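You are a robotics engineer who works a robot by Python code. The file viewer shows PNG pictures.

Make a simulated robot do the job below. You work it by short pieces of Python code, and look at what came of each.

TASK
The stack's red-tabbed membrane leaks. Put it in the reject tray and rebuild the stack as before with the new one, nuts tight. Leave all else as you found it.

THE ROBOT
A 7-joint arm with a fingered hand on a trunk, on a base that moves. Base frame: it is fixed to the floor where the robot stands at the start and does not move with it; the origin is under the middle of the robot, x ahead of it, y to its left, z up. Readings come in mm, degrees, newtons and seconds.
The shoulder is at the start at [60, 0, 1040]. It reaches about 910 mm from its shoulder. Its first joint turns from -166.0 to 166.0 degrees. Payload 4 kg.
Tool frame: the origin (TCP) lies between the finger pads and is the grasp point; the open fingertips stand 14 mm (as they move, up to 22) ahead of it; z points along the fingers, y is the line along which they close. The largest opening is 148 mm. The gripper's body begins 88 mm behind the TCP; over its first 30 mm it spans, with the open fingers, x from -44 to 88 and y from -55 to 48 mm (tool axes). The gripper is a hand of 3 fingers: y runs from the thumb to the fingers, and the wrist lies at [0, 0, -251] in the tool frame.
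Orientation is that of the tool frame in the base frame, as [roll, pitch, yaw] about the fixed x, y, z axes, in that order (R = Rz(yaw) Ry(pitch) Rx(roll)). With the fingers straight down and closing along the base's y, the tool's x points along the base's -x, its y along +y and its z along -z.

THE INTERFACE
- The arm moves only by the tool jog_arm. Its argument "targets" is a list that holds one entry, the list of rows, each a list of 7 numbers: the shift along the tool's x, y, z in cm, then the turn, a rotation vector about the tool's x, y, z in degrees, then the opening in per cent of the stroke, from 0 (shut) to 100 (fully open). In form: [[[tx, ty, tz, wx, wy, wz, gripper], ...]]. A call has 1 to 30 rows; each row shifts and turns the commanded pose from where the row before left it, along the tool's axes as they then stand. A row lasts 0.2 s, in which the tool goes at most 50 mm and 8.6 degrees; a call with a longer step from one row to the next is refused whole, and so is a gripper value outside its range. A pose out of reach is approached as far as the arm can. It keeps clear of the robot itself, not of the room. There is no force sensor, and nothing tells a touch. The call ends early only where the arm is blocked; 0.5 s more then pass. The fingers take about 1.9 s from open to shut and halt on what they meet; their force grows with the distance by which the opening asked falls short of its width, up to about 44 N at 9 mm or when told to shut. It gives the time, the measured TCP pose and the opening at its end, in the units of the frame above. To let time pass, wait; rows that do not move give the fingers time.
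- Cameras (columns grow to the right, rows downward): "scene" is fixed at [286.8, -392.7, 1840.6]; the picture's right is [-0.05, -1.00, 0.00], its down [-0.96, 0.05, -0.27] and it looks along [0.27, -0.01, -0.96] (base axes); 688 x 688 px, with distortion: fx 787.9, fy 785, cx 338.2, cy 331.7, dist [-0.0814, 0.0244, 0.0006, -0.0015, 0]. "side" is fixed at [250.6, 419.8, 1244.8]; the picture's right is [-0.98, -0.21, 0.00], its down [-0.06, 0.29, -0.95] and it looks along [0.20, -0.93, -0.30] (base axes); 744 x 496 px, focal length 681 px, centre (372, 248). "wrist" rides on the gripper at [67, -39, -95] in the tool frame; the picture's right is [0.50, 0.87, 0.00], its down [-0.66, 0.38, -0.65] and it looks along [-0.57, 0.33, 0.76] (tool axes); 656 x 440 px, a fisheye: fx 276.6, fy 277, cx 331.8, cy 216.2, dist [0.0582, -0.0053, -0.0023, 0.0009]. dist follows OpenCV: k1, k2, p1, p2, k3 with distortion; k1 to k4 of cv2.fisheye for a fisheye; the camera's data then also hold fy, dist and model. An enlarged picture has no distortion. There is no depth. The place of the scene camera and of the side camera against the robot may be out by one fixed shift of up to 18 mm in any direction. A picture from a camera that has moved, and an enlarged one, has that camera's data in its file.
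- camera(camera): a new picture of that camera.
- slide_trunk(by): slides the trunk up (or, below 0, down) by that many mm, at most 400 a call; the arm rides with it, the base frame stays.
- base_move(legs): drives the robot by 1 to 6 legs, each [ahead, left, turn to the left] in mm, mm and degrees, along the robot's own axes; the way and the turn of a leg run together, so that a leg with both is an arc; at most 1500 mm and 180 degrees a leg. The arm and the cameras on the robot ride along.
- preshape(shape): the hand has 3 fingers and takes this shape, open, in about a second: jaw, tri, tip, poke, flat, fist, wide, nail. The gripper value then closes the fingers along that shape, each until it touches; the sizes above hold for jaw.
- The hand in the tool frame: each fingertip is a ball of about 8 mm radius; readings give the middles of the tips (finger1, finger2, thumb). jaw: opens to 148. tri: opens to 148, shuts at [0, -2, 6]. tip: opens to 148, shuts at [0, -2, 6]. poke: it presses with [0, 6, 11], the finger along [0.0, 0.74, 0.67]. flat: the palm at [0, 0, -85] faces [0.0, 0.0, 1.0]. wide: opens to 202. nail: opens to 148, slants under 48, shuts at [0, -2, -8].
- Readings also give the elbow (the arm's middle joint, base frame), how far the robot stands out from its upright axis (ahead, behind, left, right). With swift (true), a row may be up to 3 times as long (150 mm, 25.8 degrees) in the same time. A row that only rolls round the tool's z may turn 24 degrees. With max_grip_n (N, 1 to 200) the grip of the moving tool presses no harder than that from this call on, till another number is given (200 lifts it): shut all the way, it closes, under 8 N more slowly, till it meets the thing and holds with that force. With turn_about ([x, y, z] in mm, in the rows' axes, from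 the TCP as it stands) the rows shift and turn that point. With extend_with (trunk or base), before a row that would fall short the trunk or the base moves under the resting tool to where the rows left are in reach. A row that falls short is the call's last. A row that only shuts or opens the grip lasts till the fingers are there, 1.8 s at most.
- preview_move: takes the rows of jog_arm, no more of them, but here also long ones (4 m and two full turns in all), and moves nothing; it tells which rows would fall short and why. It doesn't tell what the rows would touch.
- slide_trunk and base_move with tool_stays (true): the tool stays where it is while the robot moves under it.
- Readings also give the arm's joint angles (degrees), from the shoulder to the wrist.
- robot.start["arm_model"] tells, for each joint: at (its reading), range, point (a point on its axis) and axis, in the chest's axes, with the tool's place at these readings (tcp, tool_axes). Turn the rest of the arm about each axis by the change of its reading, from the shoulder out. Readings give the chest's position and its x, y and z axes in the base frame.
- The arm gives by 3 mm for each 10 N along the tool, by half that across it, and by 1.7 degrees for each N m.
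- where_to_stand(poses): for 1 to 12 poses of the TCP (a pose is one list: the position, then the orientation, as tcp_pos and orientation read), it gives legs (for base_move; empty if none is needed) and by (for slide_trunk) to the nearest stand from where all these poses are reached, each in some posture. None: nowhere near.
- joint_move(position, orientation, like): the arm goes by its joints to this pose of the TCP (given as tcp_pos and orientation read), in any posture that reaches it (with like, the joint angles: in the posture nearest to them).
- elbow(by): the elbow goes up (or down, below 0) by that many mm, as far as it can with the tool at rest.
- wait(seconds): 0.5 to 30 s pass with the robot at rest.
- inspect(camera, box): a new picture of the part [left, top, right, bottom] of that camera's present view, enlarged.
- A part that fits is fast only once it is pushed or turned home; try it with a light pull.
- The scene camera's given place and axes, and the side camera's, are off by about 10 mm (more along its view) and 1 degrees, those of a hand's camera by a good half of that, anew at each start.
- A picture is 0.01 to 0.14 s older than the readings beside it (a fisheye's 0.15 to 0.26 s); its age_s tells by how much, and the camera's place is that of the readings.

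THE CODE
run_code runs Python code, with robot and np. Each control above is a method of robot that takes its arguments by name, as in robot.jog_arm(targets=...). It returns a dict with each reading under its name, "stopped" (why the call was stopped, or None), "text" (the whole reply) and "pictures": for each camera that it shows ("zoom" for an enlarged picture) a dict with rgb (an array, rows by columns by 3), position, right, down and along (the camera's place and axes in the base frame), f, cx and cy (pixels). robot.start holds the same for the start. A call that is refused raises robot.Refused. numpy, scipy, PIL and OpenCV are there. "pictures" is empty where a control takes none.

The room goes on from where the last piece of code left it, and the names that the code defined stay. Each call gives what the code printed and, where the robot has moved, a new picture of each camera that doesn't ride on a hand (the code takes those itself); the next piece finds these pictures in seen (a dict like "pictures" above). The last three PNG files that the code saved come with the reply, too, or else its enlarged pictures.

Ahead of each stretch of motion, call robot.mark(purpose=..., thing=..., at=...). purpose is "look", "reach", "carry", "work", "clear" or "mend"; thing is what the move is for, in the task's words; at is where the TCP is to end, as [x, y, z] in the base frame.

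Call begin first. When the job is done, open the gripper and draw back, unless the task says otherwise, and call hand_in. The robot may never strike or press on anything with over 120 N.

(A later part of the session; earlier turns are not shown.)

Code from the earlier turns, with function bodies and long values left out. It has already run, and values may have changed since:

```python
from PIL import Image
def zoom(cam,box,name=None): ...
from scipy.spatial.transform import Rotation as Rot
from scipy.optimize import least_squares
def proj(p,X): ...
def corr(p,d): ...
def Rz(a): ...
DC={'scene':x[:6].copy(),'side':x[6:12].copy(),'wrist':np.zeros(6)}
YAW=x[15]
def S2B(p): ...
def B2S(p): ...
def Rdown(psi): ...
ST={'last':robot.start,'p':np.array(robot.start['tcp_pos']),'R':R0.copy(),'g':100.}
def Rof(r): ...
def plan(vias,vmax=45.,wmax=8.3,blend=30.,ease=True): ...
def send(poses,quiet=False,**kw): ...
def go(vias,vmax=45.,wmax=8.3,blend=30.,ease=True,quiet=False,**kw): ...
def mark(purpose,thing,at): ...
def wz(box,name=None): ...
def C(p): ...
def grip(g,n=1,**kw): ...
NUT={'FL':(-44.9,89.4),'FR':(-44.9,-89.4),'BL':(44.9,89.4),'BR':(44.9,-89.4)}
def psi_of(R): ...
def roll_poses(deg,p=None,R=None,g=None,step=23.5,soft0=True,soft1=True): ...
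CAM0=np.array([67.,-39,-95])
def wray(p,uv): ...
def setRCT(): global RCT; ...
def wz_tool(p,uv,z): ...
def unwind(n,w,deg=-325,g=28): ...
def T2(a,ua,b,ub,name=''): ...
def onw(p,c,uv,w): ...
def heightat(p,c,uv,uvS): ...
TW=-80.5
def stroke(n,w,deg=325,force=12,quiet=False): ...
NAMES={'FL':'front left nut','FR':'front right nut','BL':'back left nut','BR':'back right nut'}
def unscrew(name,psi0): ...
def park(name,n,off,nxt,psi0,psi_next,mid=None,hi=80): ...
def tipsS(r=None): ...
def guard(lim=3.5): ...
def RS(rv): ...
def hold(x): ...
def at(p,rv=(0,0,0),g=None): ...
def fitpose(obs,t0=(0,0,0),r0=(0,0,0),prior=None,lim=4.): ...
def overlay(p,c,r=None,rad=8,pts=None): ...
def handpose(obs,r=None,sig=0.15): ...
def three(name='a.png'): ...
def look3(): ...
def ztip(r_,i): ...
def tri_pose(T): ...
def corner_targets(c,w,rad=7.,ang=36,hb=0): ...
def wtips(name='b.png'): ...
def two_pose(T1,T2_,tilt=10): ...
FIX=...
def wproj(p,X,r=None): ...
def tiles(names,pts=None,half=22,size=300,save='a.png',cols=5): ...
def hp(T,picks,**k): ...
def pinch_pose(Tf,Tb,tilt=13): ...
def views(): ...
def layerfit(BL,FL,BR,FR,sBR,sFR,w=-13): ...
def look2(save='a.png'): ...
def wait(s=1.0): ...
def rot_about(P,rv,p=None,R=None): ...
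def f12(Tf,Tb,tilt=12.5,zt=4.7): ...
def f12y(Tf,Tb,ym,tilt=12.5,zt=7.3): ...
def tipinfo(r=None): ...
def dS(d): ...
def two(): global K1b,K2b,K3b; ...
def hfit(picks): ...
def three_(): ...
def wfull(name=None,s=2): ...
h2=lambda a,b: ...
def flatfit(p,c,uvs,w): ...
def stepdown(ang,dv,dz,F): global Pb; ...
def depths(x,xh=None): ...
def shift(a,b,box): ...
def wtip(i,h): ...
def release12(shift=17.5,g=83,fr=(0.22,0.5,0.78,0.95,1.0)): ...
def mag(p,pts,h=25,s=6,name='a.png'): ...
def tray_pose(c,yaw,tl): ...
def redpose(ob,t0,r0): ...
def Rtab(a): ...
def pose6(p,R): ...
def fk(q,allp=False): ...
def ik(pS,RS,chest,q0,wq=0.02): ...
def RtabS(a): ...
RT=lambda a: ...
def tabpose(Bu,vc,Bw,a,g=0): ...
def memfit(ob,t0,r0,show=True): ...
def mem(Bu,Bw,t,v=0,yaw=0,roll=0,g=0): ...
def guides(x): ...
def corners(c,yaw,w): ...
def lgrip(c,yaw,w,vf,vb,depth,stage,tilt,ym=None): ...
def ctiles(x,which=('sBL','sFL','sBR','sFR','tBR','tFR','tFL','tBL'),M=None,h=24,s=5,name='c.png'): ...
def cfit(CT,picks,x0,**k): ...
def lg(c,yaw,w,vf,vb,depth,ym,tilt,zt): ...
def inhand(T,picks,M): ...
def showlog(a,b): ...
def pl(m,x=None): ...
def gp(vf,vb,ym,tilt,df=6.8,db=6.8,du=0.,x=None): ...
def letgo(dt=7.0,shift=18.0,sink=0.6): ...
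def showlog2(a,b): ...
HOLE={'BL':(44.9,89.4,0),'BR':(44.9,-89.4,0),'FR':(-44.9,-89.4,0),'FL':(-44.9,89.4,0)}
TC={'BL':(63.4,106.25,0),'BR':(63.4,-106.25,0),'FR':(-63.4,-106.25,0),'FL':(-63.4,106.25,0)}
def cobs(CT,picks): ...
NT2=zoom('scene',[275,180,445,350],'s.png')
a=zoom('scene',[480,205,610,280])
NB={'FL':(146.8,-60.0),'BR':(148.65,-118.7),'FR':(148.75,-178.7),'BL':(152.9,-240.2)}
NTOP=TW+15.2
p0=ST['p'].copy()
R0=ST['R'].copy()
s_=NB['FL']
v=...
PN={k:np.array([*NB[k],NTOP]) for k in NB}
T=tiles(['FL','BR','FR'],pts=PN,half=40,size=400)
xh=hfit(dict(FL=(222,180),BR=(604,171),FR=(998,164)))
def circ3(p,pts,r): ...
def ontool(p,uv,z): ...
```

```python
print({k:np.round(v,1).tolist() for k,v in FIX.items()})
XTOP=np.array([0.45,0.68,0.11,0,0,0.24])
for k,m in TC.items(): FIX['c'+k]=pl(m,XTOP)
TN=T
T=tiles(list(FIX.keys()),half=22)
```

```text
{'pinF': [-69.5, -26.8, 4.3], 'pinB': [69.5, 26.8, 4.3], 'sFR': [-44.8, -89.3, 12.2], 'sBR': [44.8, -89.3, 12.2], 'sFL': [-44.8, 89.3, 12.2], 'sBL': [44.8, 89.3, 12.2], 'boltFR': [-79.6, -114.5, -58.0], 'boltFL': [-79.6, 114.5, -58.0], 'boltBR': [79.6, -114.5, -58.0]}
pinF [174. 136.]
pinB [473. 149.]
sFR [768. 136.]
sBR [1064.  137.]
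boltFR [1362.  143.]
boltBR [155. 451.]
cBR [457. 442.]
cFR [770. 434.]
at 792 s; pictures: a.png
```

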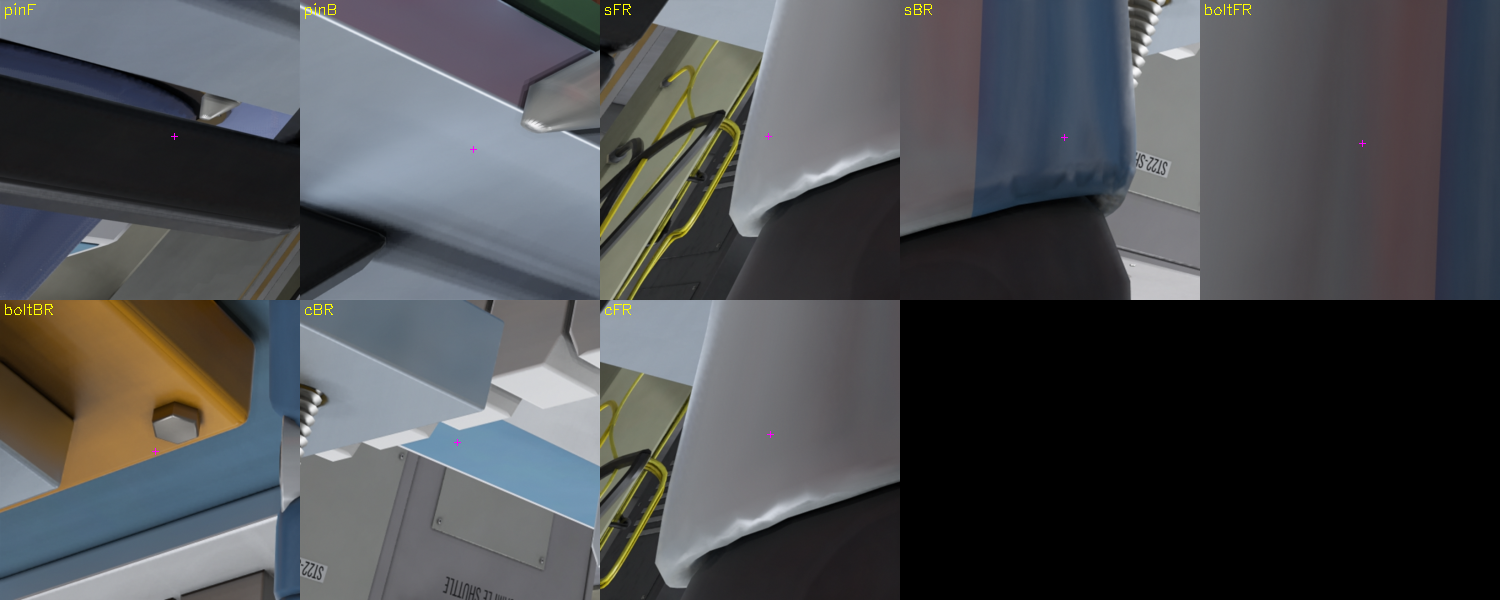

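```python
xh2=hfit(dict(pinF=(204,121),pinB=(529,126),boltBR=(176,428),cBR=(485,408)))
T.update(TN)
xh3=hfit(dict(pinF=(204,121),pinB=(529,126),boltBR=(176,428),cBR=(485,408),FL=(222,180),BR=(604,171),FR=(998,164)))
```

```text
hand S [145.35 -60.33 -37.76] rot [-0.03  0.03 -0.17] minus cmd [-3.95  3.47  5.84] res px [-2.34 -2.17  0.44  0.57 -0.65  0.93  1.04 -0.05]
[[174.13 -59.63 -43.46]
 [130.95 -85.24 -43.81]
 [130.39 -34.48 -44.02]]
hand S [145.98 -60.41 -37.34] rot [-0.06 -0.08 -0.23] minus cmd [-3.32  3.39  6.26] res px [-2.53 -1.63  0.96  1.23 -3.41  0.36 -1.3  -1.61  0.54  1.18  2.27 -0.23  1.55 -0.24]
[[174.78 -59.75 -42.99]
 [131.57 -85.31 -43.4 ]
 [131.07 -34.55 -43.64]]
at 792 s; pictures: none, as the robot has not moved
```

```python
r=robot.camera(camera='wrist')
print({k:v for k,v in r.items() if k not in('pictures',)})
print({k:v for k,v in r['pictures']['wrist'].items() if k!='rgb'})
print(ST['last']['text'])
```

```text
{'stopped': None, 'text': 'taken', 'taken': ''}
{'position': array([ 739.7, -292. ,  994.7]), 'right': array([ 0.68, -0.73,  0.01]), 'down': array([-0.55, -0.51,  0.66]), 'along': array([-0.48, -0.45, -0.76]), 'f': 276.6, 'cx': 331.8, 'cy': 216.2, 'fy': 277.0, 'dist': array([ 0.06, -0.01, -0.  ,  0.  ]), 'model': 'fisheye', 'age_s': 0.187}
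clock: 792.3
tcp_pos: [681.8, -345.1, 899.5]
orientation: [179.7, -0.1, 12.9]
gripper_width: 42.6
shape: jaw
fingertips: [[25.3, 13.7, 5.8], [-24.9, 14.4, 6.1], [-0.1, -29.9, 6.1]]
joint angles: [-0.1, 44.3, -10.0, 71.6, 7.6, 64.5, 49.6]
elbow: [405.2, -206.3, 1256.7]
joints allow a turn about the tool's z of: [140.0, -250.0]
trunk travel left (down, up): [-475.0, 115.0]
robot x, y, heading: [102.0, -109.4, -16.9]
stands out: [694.0, 313.0, 311.0, 320.0]
chest position: [100.5, -107.5, 1040.4]
chest axes: [[0.956, -0.2934, -0.0002], [0.2934, 0.956, -0.0001], [0.0002, 0.0, 1.0]]
at 792 s; pictures: none, as the robot has not moved
```

```python
wait(0.5)
T=tiles(['FL','BR','FR'],pts=PN,half=40,size=400)
```

```text
t 792.8 tcp [681.6, -345.1, 900.0] S [147.88 -61.2  -41.2 ] ori [179.7, -0.2, 13.0] w 42.6 stopped None
   tips [[25.3, 13.7, 5.8], [-24.9, 14.4, 6.1], [-0.1, -29.9, 6.1]] q [-0.1, 44.2, -10.0, 71.7, 7.6, 64.4, 49.6]
[[176.67 -60.36 -46.84]
 [133.61 -86.17 -47.31]
 [132.81 -35.41 -47.46]]
FL [204. 204.]
BR [598. 195.]
FR [990. 191.]
at 793 s; pictures: scene, side, a.png
```

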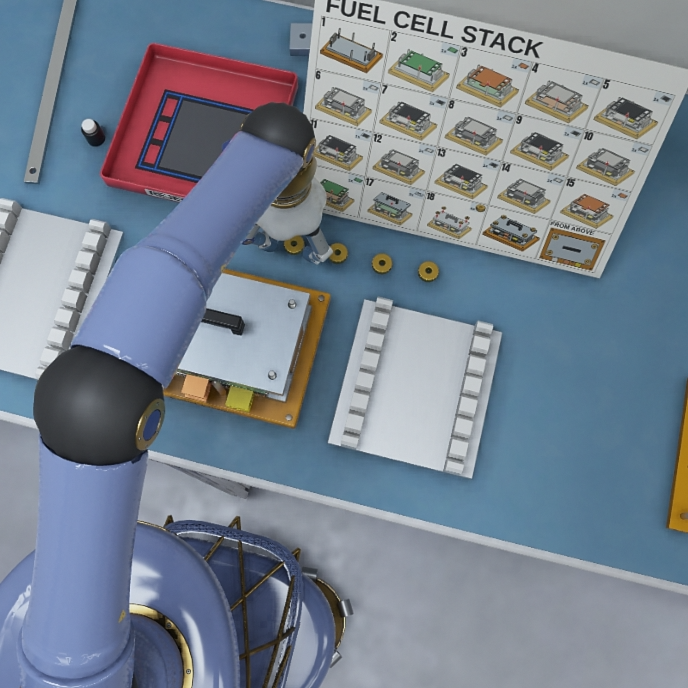

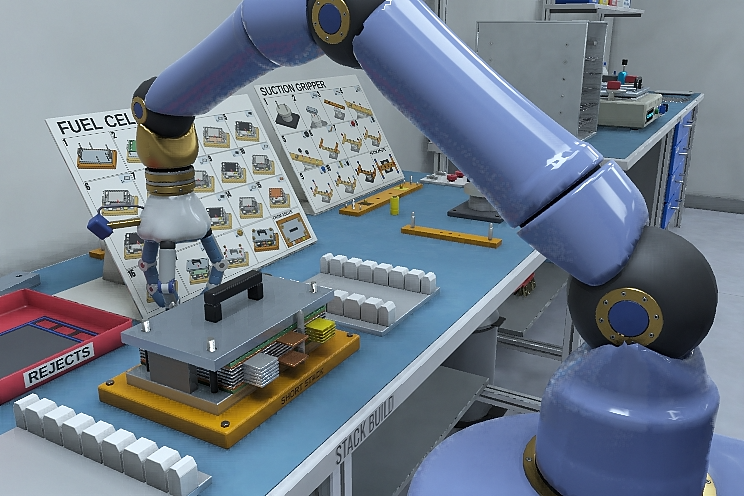

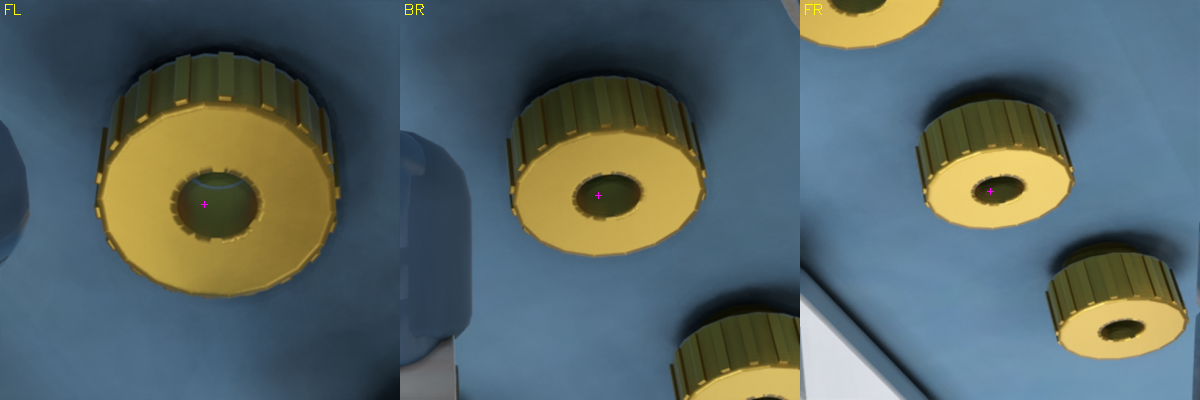

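```python
xh=hfit(dict(FL=(217,204),BR=(608,195),FR=(999,190)))
circ3(T['FL'],[(100,200),(334,200),(217,103),(217,295),(134,132),(300,132),(135,268),(299,268)],12.3)
BN=xh[:3]-B2S(ST['p']); BIAS=BN.copy(); BIAS[2]-=0.5
s_=NB['FL']; pg=C([*s_,NTOP+2.0])
go([(pg+[0,0,12],None,28),(pg,None,28)],vmax=9,blend=3)
grip(0,max_grip_n=10); tipinfo()
a=wz([270,160,380,270])
mark('carry',NAMES['FL'],S2B([*NUT['FL'],24]))
send([(pg+np.array([0,0,h]),ST['R'],0) for h in (3,9,14,14)]); tipinfo()
b=wz([270,160,380,270])
Image.fromarray(np.hstack([a['rgb'],b['rgb']])).save('a.png'); print(a['rgb'].shape)
```

```text
hand S [146.64 -60.48 -41.2 ] rot [-0.01  0.   -0.04] minus cmd [-2.66  3.32  2.4 ] res px [ 0.02 -0.13  0.51 -0.14 -0.81  0.4 ]
[[175.43 -59.65 -46.84]
 [132.35 -85.44 -47.31]
 [131.59 -34.68 -47.47]]
circle (tool) [ 1.92 -1.33 21.33] res [ 0.01  0.02  0.03 -0.05 -0.1   0.05  0.11 -0.05]
t 794.2 tcp [682.5, -344.8, 876.8] S [148.65 -60.65 -64.4 ] ori [179.7, -0.1, 13.0] w 42.6 stopped None
   tips [[25.3, 13.7, 5.8], [-24.9, 14.4, 6.1], [-0.1, -29.9, 6.1]] q [-0.1, 45.8, -9.8, 73.0, 7.8, 61.5, 49.4]
   err S [-0.81  2.68  0.79] ang [-0.21 -0.24 -0.  ]
t 795.6 tcp [682.7, -344.9, 876.3] S [148.87 -60.68 -64.9 ] ori [179.7, -0.1, 13.0] w 21.2 stopped None
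   tips [[14.8, 9.3, 4.5], [-16.0, 9.5, 6.4], [0.1, -18.2, 6.6]] q [-0.1, 45.9, -9.8, 73.0, 7.8, 61.5, 49.4]
   err S [-0.59  2.64  0.29] ang [-0.21 -0.24 -0.  ]
tool [[14.8, 9.3, 4.5], [-16.0, 9.5, 6.4], [0.1, -18.2, 6.6]] lat -0.7 -0.2 rad 17.5 18.6
t 796.6 tcp [681.5, -345.9, 890.0] S [148.02 -61.99 -51.2 ] ori [179.7, -0.2, 13.0] w 21.7 stopped None
   tips [[14.8, 9.3, 4.5], [-16.0, 9.5, 6.4], [0.1, -18.2, 6.6]] q [-0.2, 44.8, -10.0, 72.3, 7.7, 63.2, 49.5]
   err S [-1.44  1.33 -0.01] ang [-0.16 -0.32 -0.  ]
tool [[14.8, 9.3, 4.5], [-16.0, 9.5, 6.4], [0.1, -18.2, 6.6]] lat -0.7 -0.2 rad 17.5 18.6
(656, 656, 3)
at 797 s; pictures: scene, side, a.png
```

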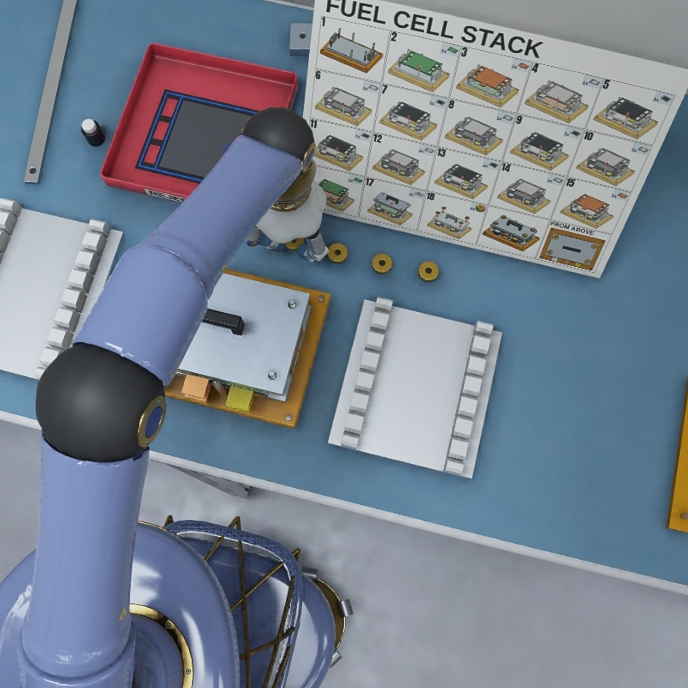

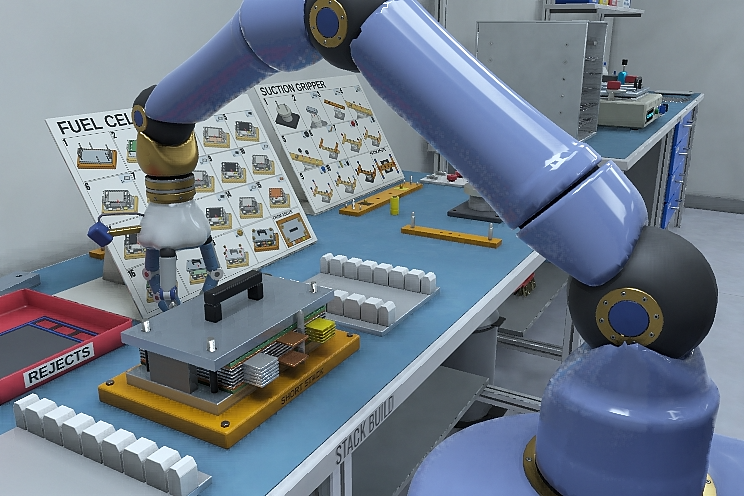

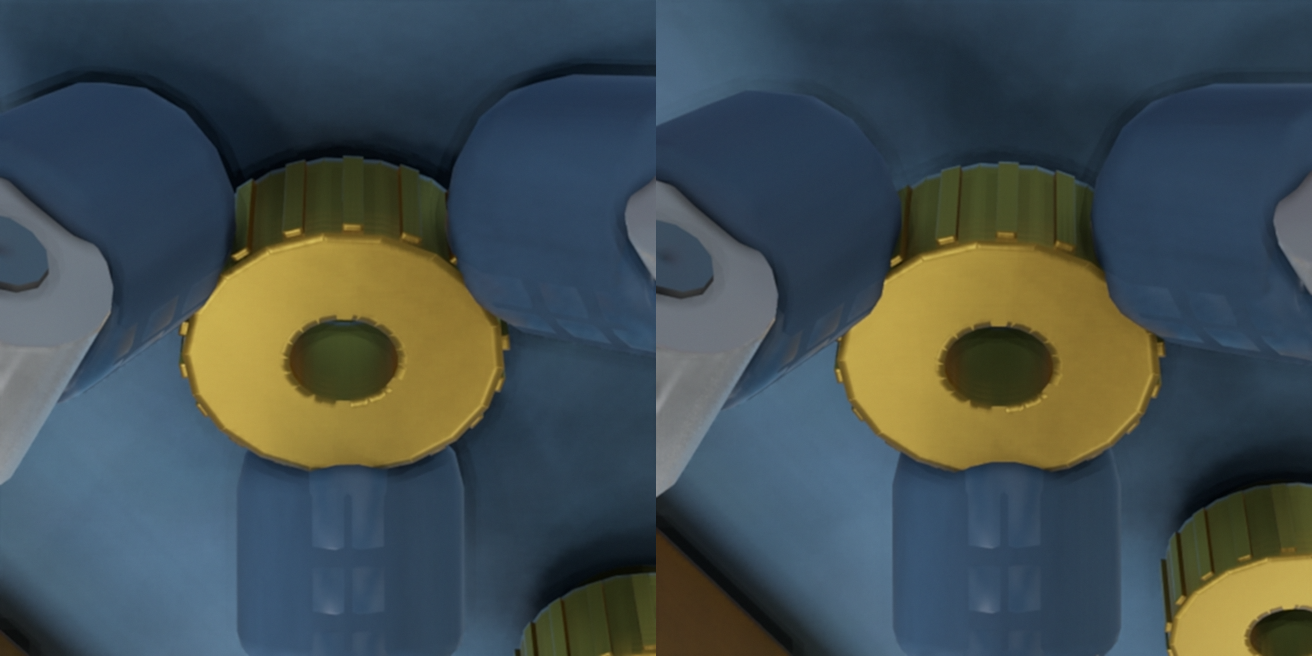

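```python
print(ontool(b,(343,366),0.6)); cN=circ3(b,[(182,360),(504,360),(343,245),(343,474),(226,441),(460,441),(246,268),(440,268)],12.59)
PSI={'FL':68,'BR':42,'FR':40,'BL':60}
def carry(name,bias,hov=53.,hi=78):
    n=NUT[name]; s_=NB[name]; psi0=PSI[name]; Cb=lambda p,b=bias: S2B(np.array(p,float)-b)
    mid=((n[0]+s_[0])/2,(n[1]+s_[1])/2)
    mark('carry',NAMES[name],S2B([*n,24]))
    v=[(C([*s_,-10]),Rdown(-167),None),(C([s_[0]-6,s_[1],hi-20]),Rdown(-145),None),(Cb([*mid,hi]),Rdown((psi0-157)/2),None),(Cb([*n,hi-6]),Rdown(psi0-12),None),(Cb([*n,hov]),Rdown(psi0),None)]
    ps=plan(v,vmax=38,wmax=14,blend=25); ps+=[ps[-1]]
    print(len(ps)); send(ps,swift=True); tipinfo()
carry('FL',np.array([-3.,2.5,0.5]))
W1=wz([270,130,380,270],'a.png'); wfull('w.png'); print(W1['rgb'].shape, wproj(W1,[*NUT['FL'],12.2]))
D1=zoom('side',[150,275,275,360],'d.png')
```

```text
[-0.58  0.45  0.6 ]
circle (tool) [-0.81  0.56  0.69] res [ 0.26  0.29 -0.26 -0.5   0.22  0.06 -0.14  0.02]
21
t 801.3 tcp [541.5, -145.0, 993.8] S [-44.98  88.72  52.6 ] ori [-180.0, -0.2, -111.8] w 22.7 stopped None
   tips [[14.8, 9.3, 4.5], [-16.2, 10.0, 5.1], [0.5, -16.7, 4.6]] q [15.8, 9.5, 33.0, 110.5, -6.0, 61.6, -155.5]
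   err S [-3.08  1.82  0.1 ] ang [-0.2   0.02  0.2 ]
tool [[14.8, 9.3, 4.5], [-16.2, 10.0, 5.1], [0.5, -16.7, 4.6]] lat -0.7 -0.6 rad 17.5 19.0
(656, 656, 3) [340.81 221.75]
at 801 s; pictures: scene, side, a.png, w.png, d.png
```

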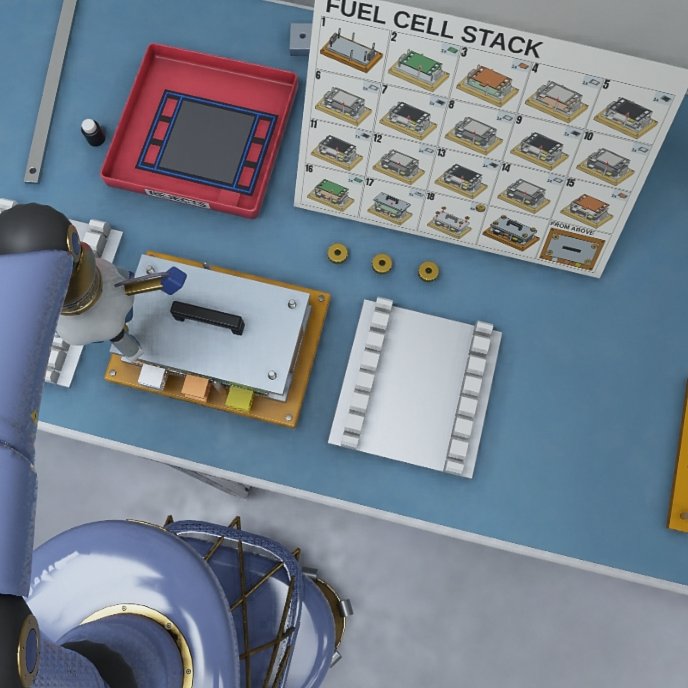

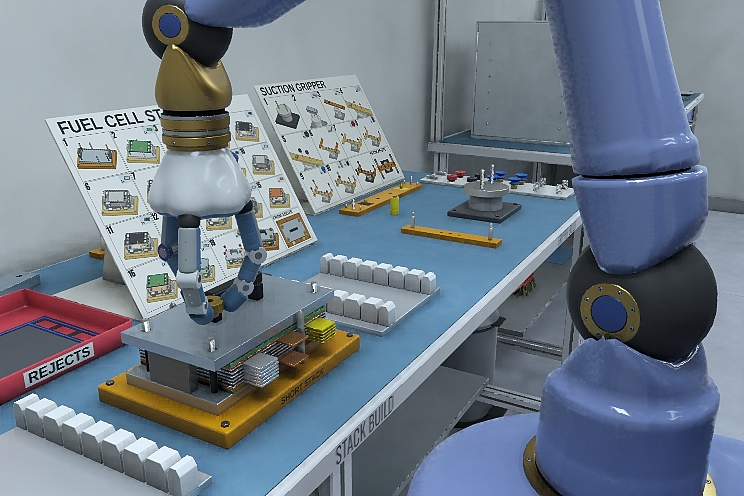

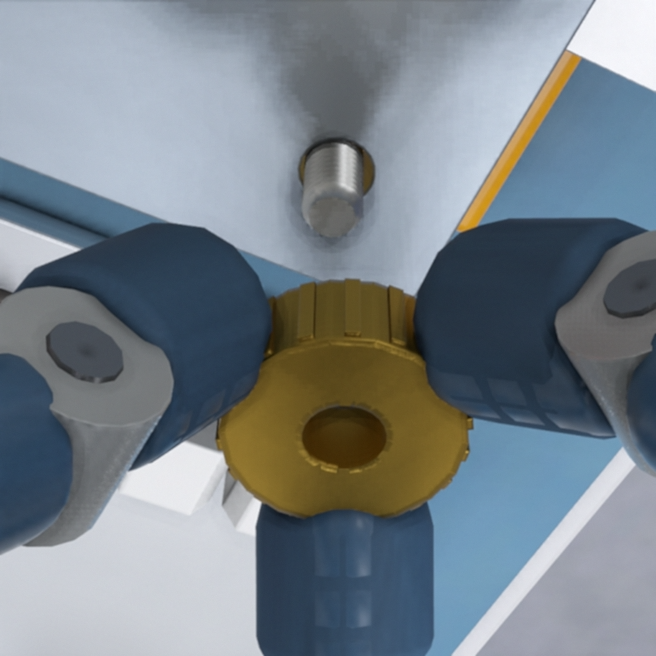

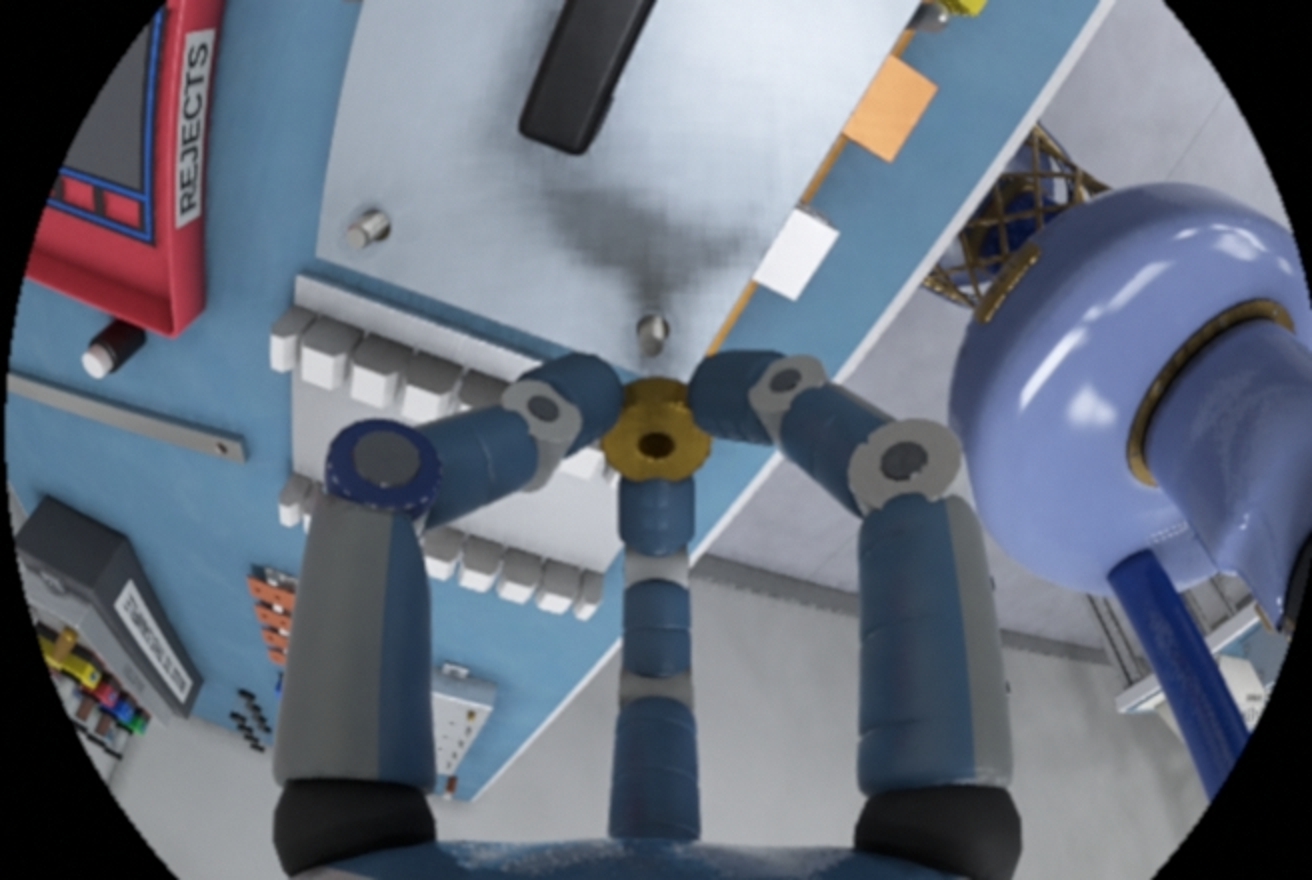

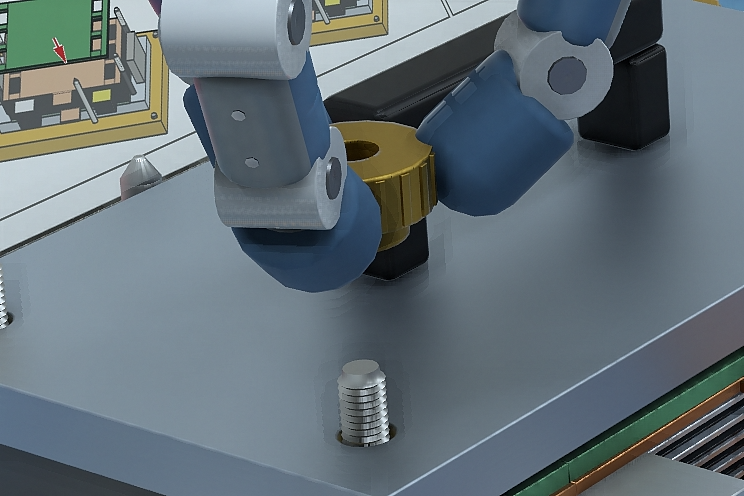

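```python
T=tiles(['sFL','sBL','cBL','pinF'],half=16)
b=wz([270,160,380,270],'b.png')
```

```text
sFL [152. 152.]
sBL [455. 157.]
cBL [761. 157.]
at 801 s; pictures: a.png, b.png
```

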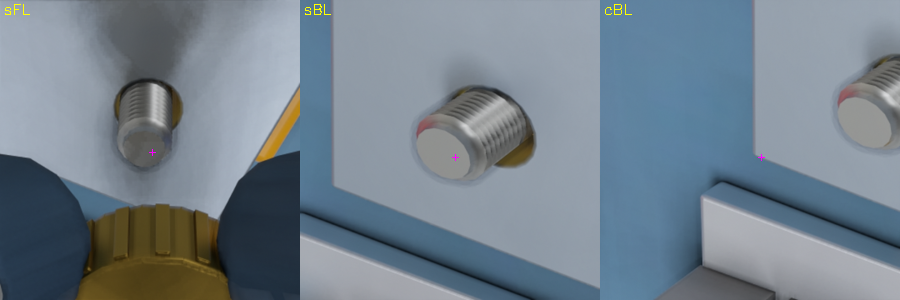

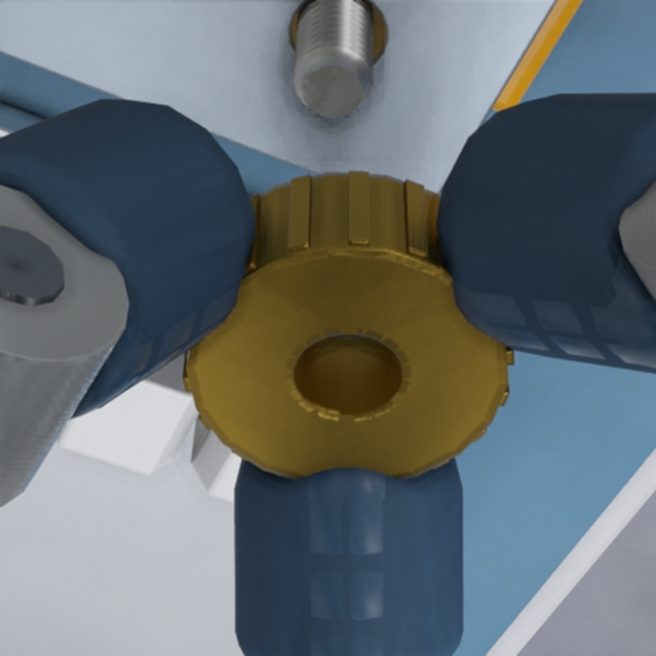

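```python
xh=hfit(dict(sFL=(144,151),sBL=(443,154),cBL=(754,154)))
def Rtrue(xh): return Rot.from_rotvec(np.radians(xh[3:])).as_matrix()@Rz(YAW).T@Rof(ST['last'])
def nut_tri(xh,b,uvw,D,uvs):
    R=Rtrue(xh)
    def res(z):
        X=xh[:3]+R@ontool(b,uvw,z[0]); return proj(corr(D,DC['side']),S2B(X))[0]-uvs
    s=least_squares(res,[0.]); t=ontool(b,uvw,s.x[0]); X=xh[:3]+R@t; print('nut tool',t,'S',X,'res',s.fun); return t,X
t,X=nut_tri(xh,b,(349,375),D1,np.array([354,150]))
print(proj(corr(D1,DC['side']),S2B([-44.8,89.3,12.2])))
cN=circ3(b,[(188,369),(510,369),(349,252),(232,448),(466,448),(252,276),(446,276)],12.59)
```

```text
hand S [-46.14  88.48  52.56] rot [ 0.02 -0.06 -0.  ] minus cmd [-4.24  1.58  0.06] res px [-0.13 -0.61  2.29  0.17 -2.35  0.39]
[[-56.61  74.47  48.1 ]
 [-54.79 105.42  47.4 ]
 [-29.53  86.61  47.98]]
nut tool [-1.15  1.32  0.56] S [-47.37  89.73  52.  ] res [-0.01 -0.  ]
[[360.77 366.51]]
circle (tool) [-0.46  0.93 -0.54] res [ 0.16  0.18 -0.1  -0.03 -0.16 -0.1   0.04]
at 801 s; pictures: none, as the robot has not moved
```

```python
NT_=np.array([-0.9,1.2,0.2])
Xn=xh[:3]+Rtrue(xh)@NT_
d=np.array([-44.8,89.3,29.4])-Xn; print(d)
p0=ST['p'].copy(); Rn=Rdown(68)
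ps=plan([(p0+dS([d[0],d[1],d[2]*0.5]),Rn,0),(p0+dS(d),Rn,0)],vmax=8,blend=4)
send(ps+[ps[-1]]); tipinfo()
T=tiles(['sBL','cBL'],half=16)
b=wz([270,160,380,270],'b.png'); D1=zoom('side',[150,285,275,370],'d.png')
```

```text
[  2.46  -0.18 -22.96]
t 802.8 tcp [544.6, -146.7, 971.6] S [-41.51  88.01  30.4 ] ori [-179.9, -0.1, -112.0] w 22.9 stopped None
   tips [[14.8, 9.3, 4.5], [-16.2, 10.0, 5.1], [0.5, -16.7, 4.6]] q [15.1, 11.9, 32.6, 112.3, -7.7, 57.9, -154.1]
   err S [-2.08  1.28  0.86] ang [-0.11 -0.09  0.  ]
tool [[14.8, 9.3, 4.5], [-16.2, 10.0, 5.1], [0.5, -16.7, 4.6]] lat -0.7 -0.6 rad 17.5 19.0
sBL [158. 156.]
cBL [460. 158.]
at 803 s; pictures: scene, side, a.png, b.png, d.png
```

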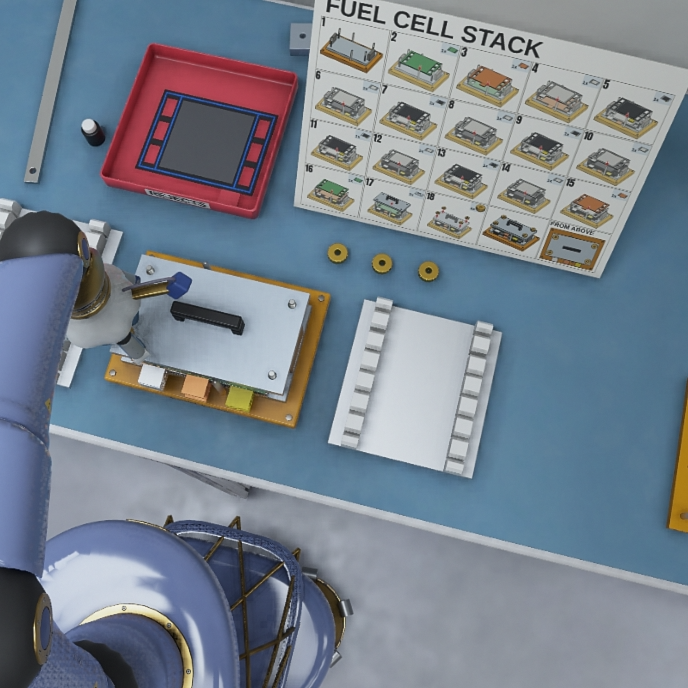

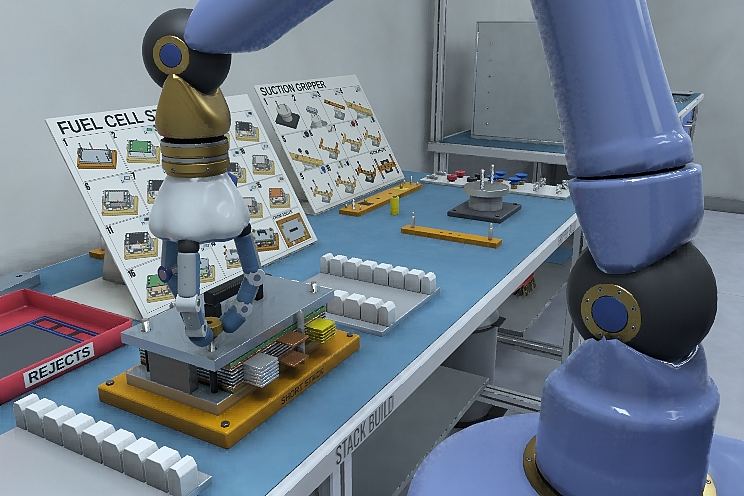

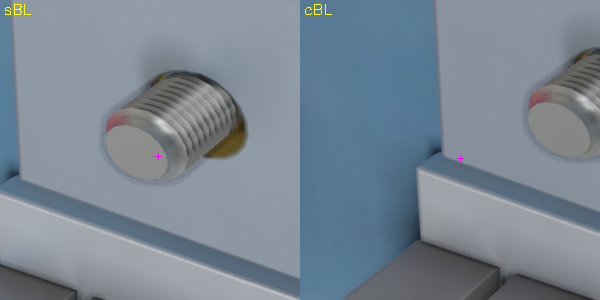

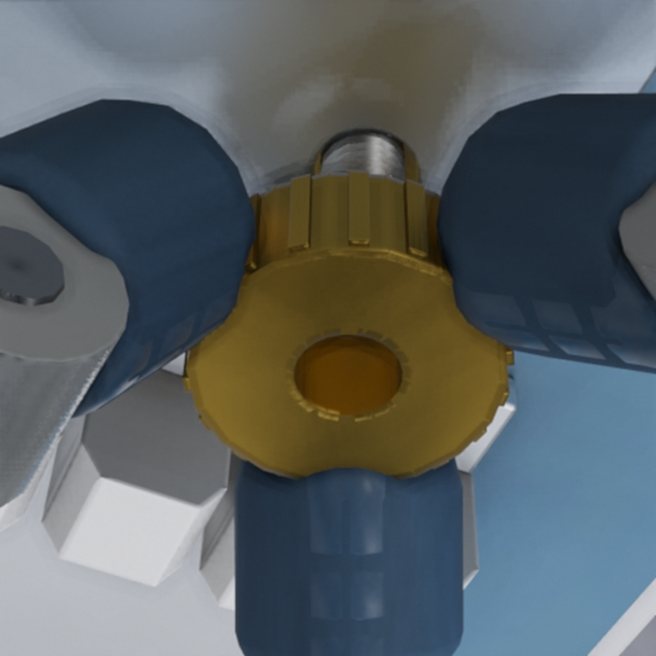

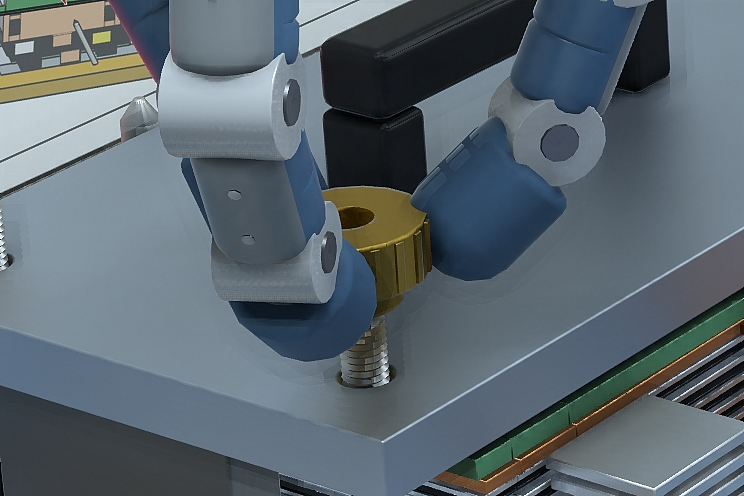

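```python
xh=hfit(dict(sBL=(136,153),cBL=(442,153)))
t,X=nut_tri(xh,b,(349,375),D1,np.array([348,216]))
print(xh[:3]+Rtrue(xh)@NT_)
# stud base seen directly in the wrist picture
R=Rtrue(xh); zb=xh[2]
print('stud base side pts',[ (xh[:3]+R@ontool(b,uv,zb)).round(2) for uv in [(314,172),(419,176),(366,128)]])
print(proj(corr(D1,DC['side']),S2B([[-44.8,89.3,12.2]][0])),proj(corr(D1,DC['side']),S2B([-44.8,89.3,29.8])))
print(pl(HOLE['FL'],XTOP))
```

```text
hand S [-43.89  87.1   31.  ] rot [ 0.02 -0.02 -0.  ] minus cmd [-4.46  0.38  1.46] res px [ 0.95 -0.88 -0.93  1.01]
[[-54.4   73.13  26.5 ]
 [-52.47 104.08  25.86]
 [-27.28  85.18  26.44]]
nut tool [-2.25  1.93  1.96] S [-45.62  89.5   29.03] res [8.64 1.47]
[-45.01  88.1   30.8 ]
stud base side pts [array([-42.28,  91.17,  -0.  ]), array([-51.51,  87.29,  -0.02]), array([-44.63,  84.55,   0.  ])]
[[360.77 308.21]] [[353.42 211.77]]
[-44.82  89.89   0.11]
at 803 s; pictures: none, as the robot has not moved
```

```python
p0=ST['p'].copy(); dd=np.array([-1.5,0.35,0])
send([(p0+dS(dd+[0,0,-h]),Rn,0) for h in (0.3,1.5,3.5,5.5,5.5)]); tipinfo()
b=wz([270,160,380,270],'b.png'); D1=zoom('side',[150,285,275,370],'d.png')
```

```text
t 803.9 tcp [544.5, -145.4, 966.4] S [-41.99  89.22  25.2 ] ori [-179.9, -0.1, -112.0] w 22.4 stopped None
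   tips [[14.8, 9.3, 4.5], [-16.2, 10.0, 5.1], [0.5, -16.7, 4.6]] q [15.0, 12.0, 32.6, 113.1, -7.9, 56.9, -153.8]
   err S [-1.05  2.15  1.16] ang [-0.11 -0.09  0.  ]
tool [[14.8, 9.3, 4.5], [-16.2, 10.0, 5.1], [0.5, -16.7, 4.6]] lat -0.7 -0.6 rad 17.5 19.0
at 804 s; pictures: scene, side, b.png, d.png
```

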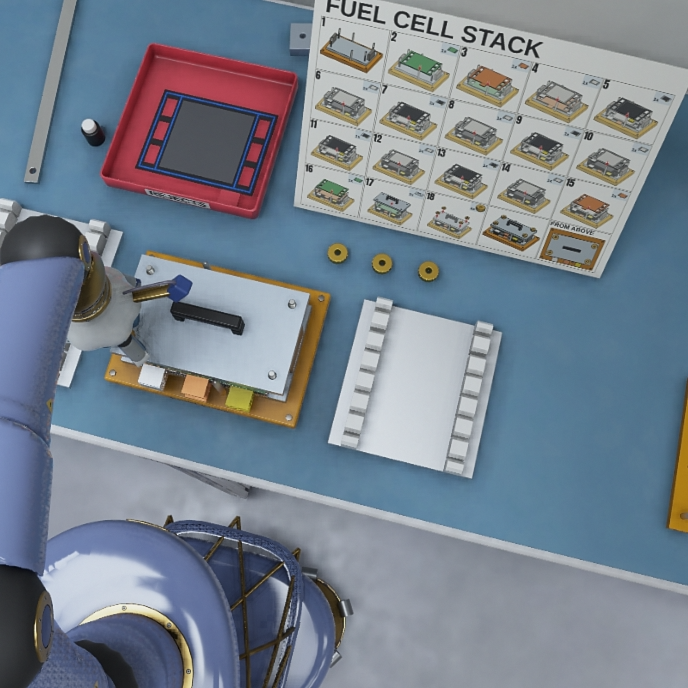

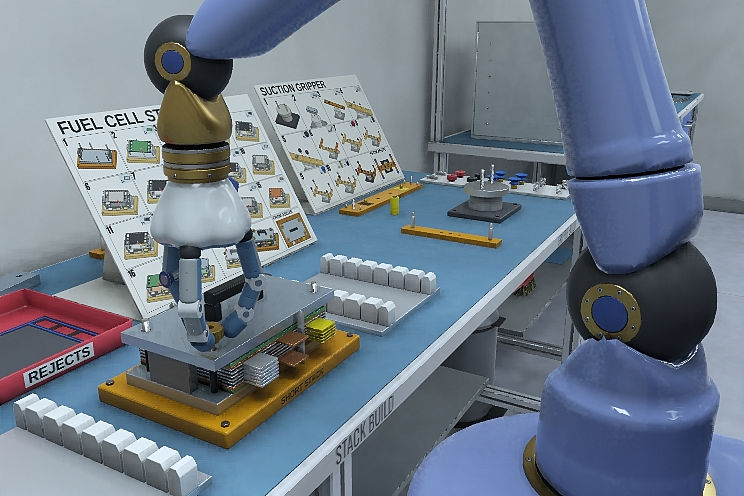

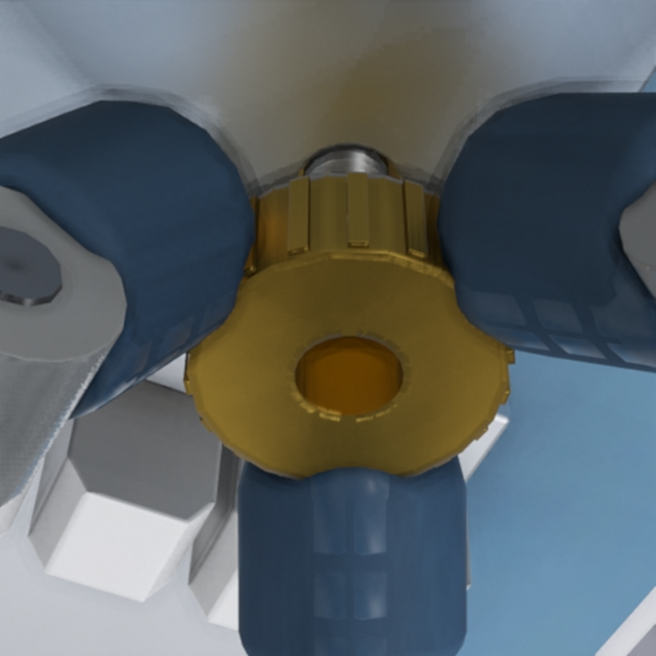

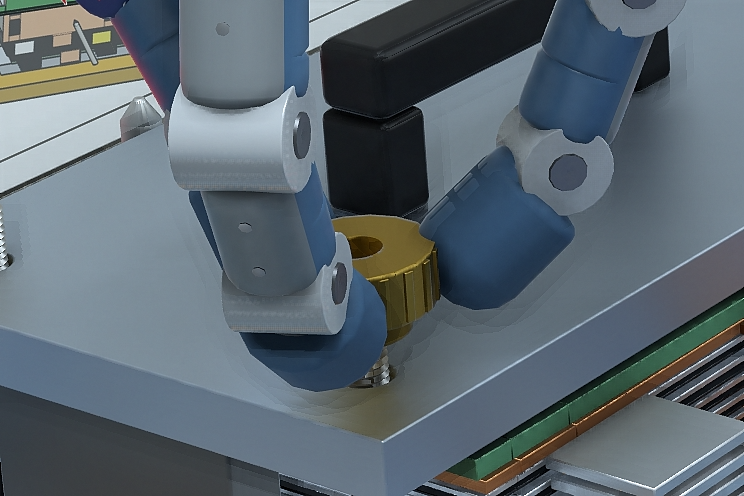

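```python
print(ST['last']["joints allow a turn about the tool's z of"])
def twist(deg,dS_,g,pre=(),post=1):
    """roll about the tool's z by deg (negative tightens) while shifting by dS_"""
    ps=list(pre); p0=ps[-1][0] if ps else ST['p']; R0=ps[-1][1] if ps else ST['R']
    rp=roll_poses(deg,p=p0,R=R0,g=g); n=len(rp)
    ps+=[(p0+dS(np.array(dS_,float))*(i+1)/n,q[1],g) for i,q in enumerate(rp)]
    return ps+[ps[-1]]*post
mark('work',NAMES['FL']+' (screw on)',S2B([*NUT['FL'],17]))
p0=ST['p'].copy()
ps=twist(-325,(-0.6,1.3,-1.4),0,pre=[(p0+dS([0,0,-2.0]),Rn,0),(p0+dS([0,0,-3.6]),Rn,0)])
send(ps,swift=True); tipinfo()
b=wz([270,160,380,270],'b.png'); D1=zoom('side',[150,285,275,370],'d.png')
```

```text
[330.0, -20.0]
t 807.9 tcp [544.1, -143.5, 960.4] S [-42.93  90.92  19.2 ] ori [-179.8, -0.4, -77.1] w 22.7 stopped None
   tips [[14.8, 9.3, 4.5], [-14.6, 9.2, 4.7], [0.5, -16.7, 4.6]] q [-20.5, 10.6, -6.9, 113.8, 1.2, 55.3, 163.1]
   err S [-1.4   2.54  0.16] ang [-0.25 -0.37 -0.1 ]
tool [[14.8, 9.3, 4.5], [-14.6, 9.2, 4.7], [0.5, -16.7, 4.6]] lat -0.7 -0.7 rad 17.5 17.2
at 808 s; pictures: scene, side, b.png, d.png
```

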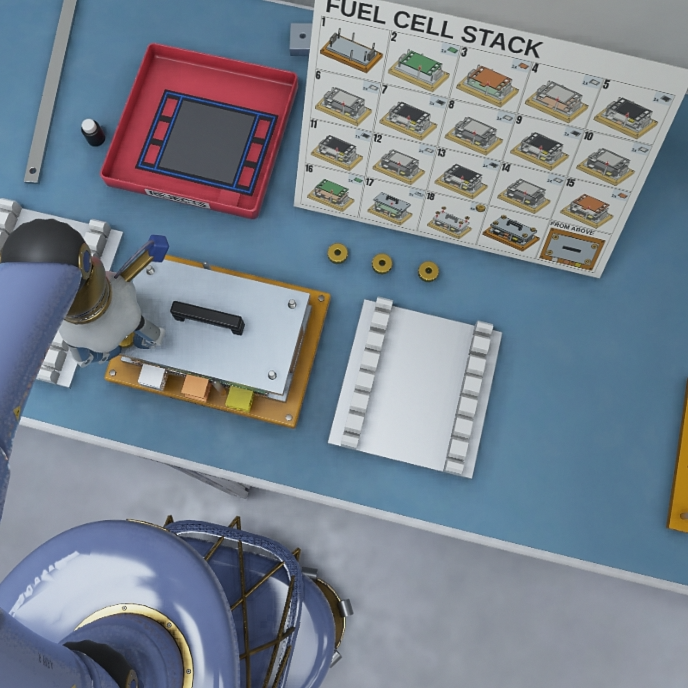

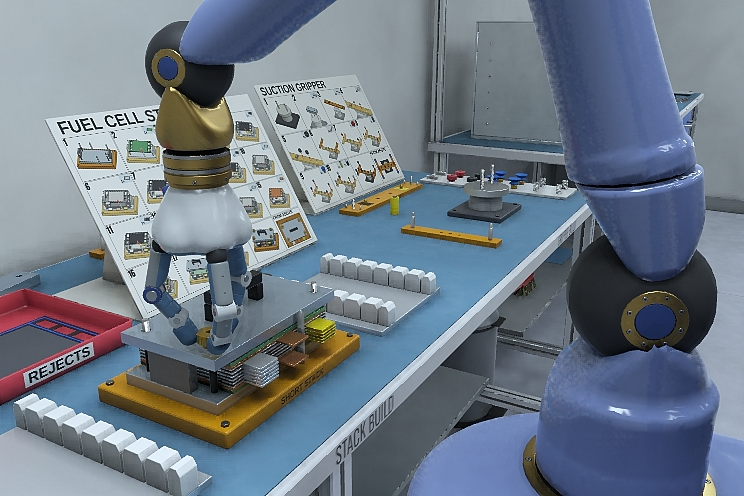

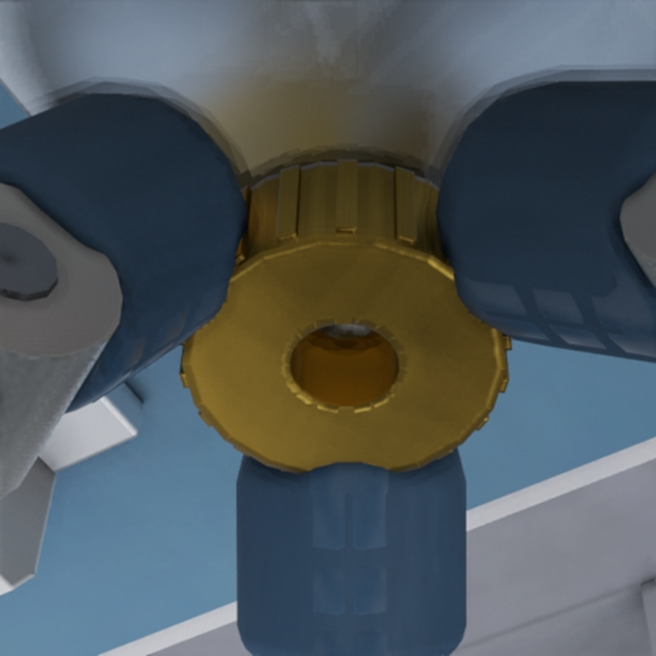

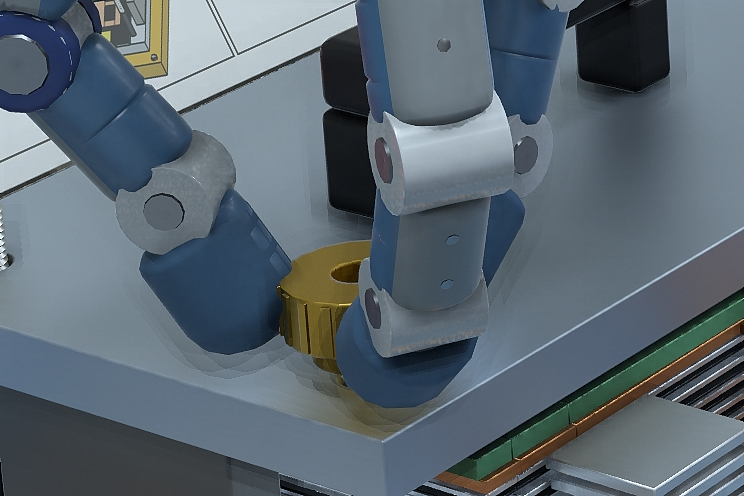

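```python
def nut_w(D,n,uv):
    s=least_squares(lambda z: proj(corr(D,DC['side']),S2B([n[0],n[1],z[0]]))[0]-np.array(uv,float),[18.]); print('nut top w',s.x,'res',s.fun); return s.x[0]
nut_w(D1,(-44.8,89.3),(358,272))
def back(pn,deg=325):
    ps=[(ST['p'],ST['R'],28)]+twist(deg,B2S(pn)-B2S(ST['p']),28)
    send(ps,swift=True)
def fwd(dS_,force,deg=-325):
    send([(ST['p'],ST['R'],0)]+twist(deg,dS_,0),swift=True,max_grip_n=force); tipinfo()
back(ST['p']+dS([-0.2,-0.2,0.8]))
b1=wz([270,160,380,270]); D0=zoom('side',[170,305,260,365])
fwd((0,0,-1.2),12)
b2=wz([270,160,380,270]); D1=zoom('side',[170,305,260,365])
Image.fromarray(np.hstack([b1['rgb'],b2['rgb']])).save('b.png'); Image.fromarray(np.hstack([D0['rgb'],D1['rgb']])).save('d.png'); print(D0['rgb'].shape)
for w in (15.26,17.5,18.8): print(w,proj(corr(D1,DC['side']),S2B([-44.8,89.3,w])))
```

```text
nut top w [18.84] res [ 0.01 -0.  ]
t 812.4 tcp [542.6, -143.2, 961.0] S [-44.45  90.76  19.8 ] ori [179.9, 0.0, -111.5] w 41.1 stopped None
   tips [[24.6, 13.7, 5.8], [-25.3, 13.9, 5.6], [0.0, -28.7, 6.4]] q [15.8, 12.5, 33.8, 113.4, -8.4, 56.5, -153.5]
   err S [-2.72  2.59 -0.04] ang [0.01 0.1  0.5 ]
t 817.1 tcp [543.6, -143.5, 960.9] S [-43.41  90.77  19.7 ] ori [180.0, -0.1, -77.2] w 21.2 stopped None
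   tips [[16.4, 9.5, 4.5], [-13.5, 8.8, 4.8], [-0.2, -17.4, 4.3]] q [-19.8, 10.7, -6.1, 113.6, 1.3, 55.7, 163.1]
   err S [-1.67  2.6   1.06] ang [-0.09 -0.05 -0.2 ]
tool [[16.4, 9.5, 4.5], [-13.5, 8.8, 4.8], [-0.2, -17.4, 4.3]] lat -0.0 -0.9 rad 19.0 16.1
(496, 744, 3)
15.26 [[333.69 247.7 ]]
17.5 [[332.37 230.38]]
18.8 [[331.6  220.32]]
at 817 s; pictures: scene, side, b.png, d.png
```

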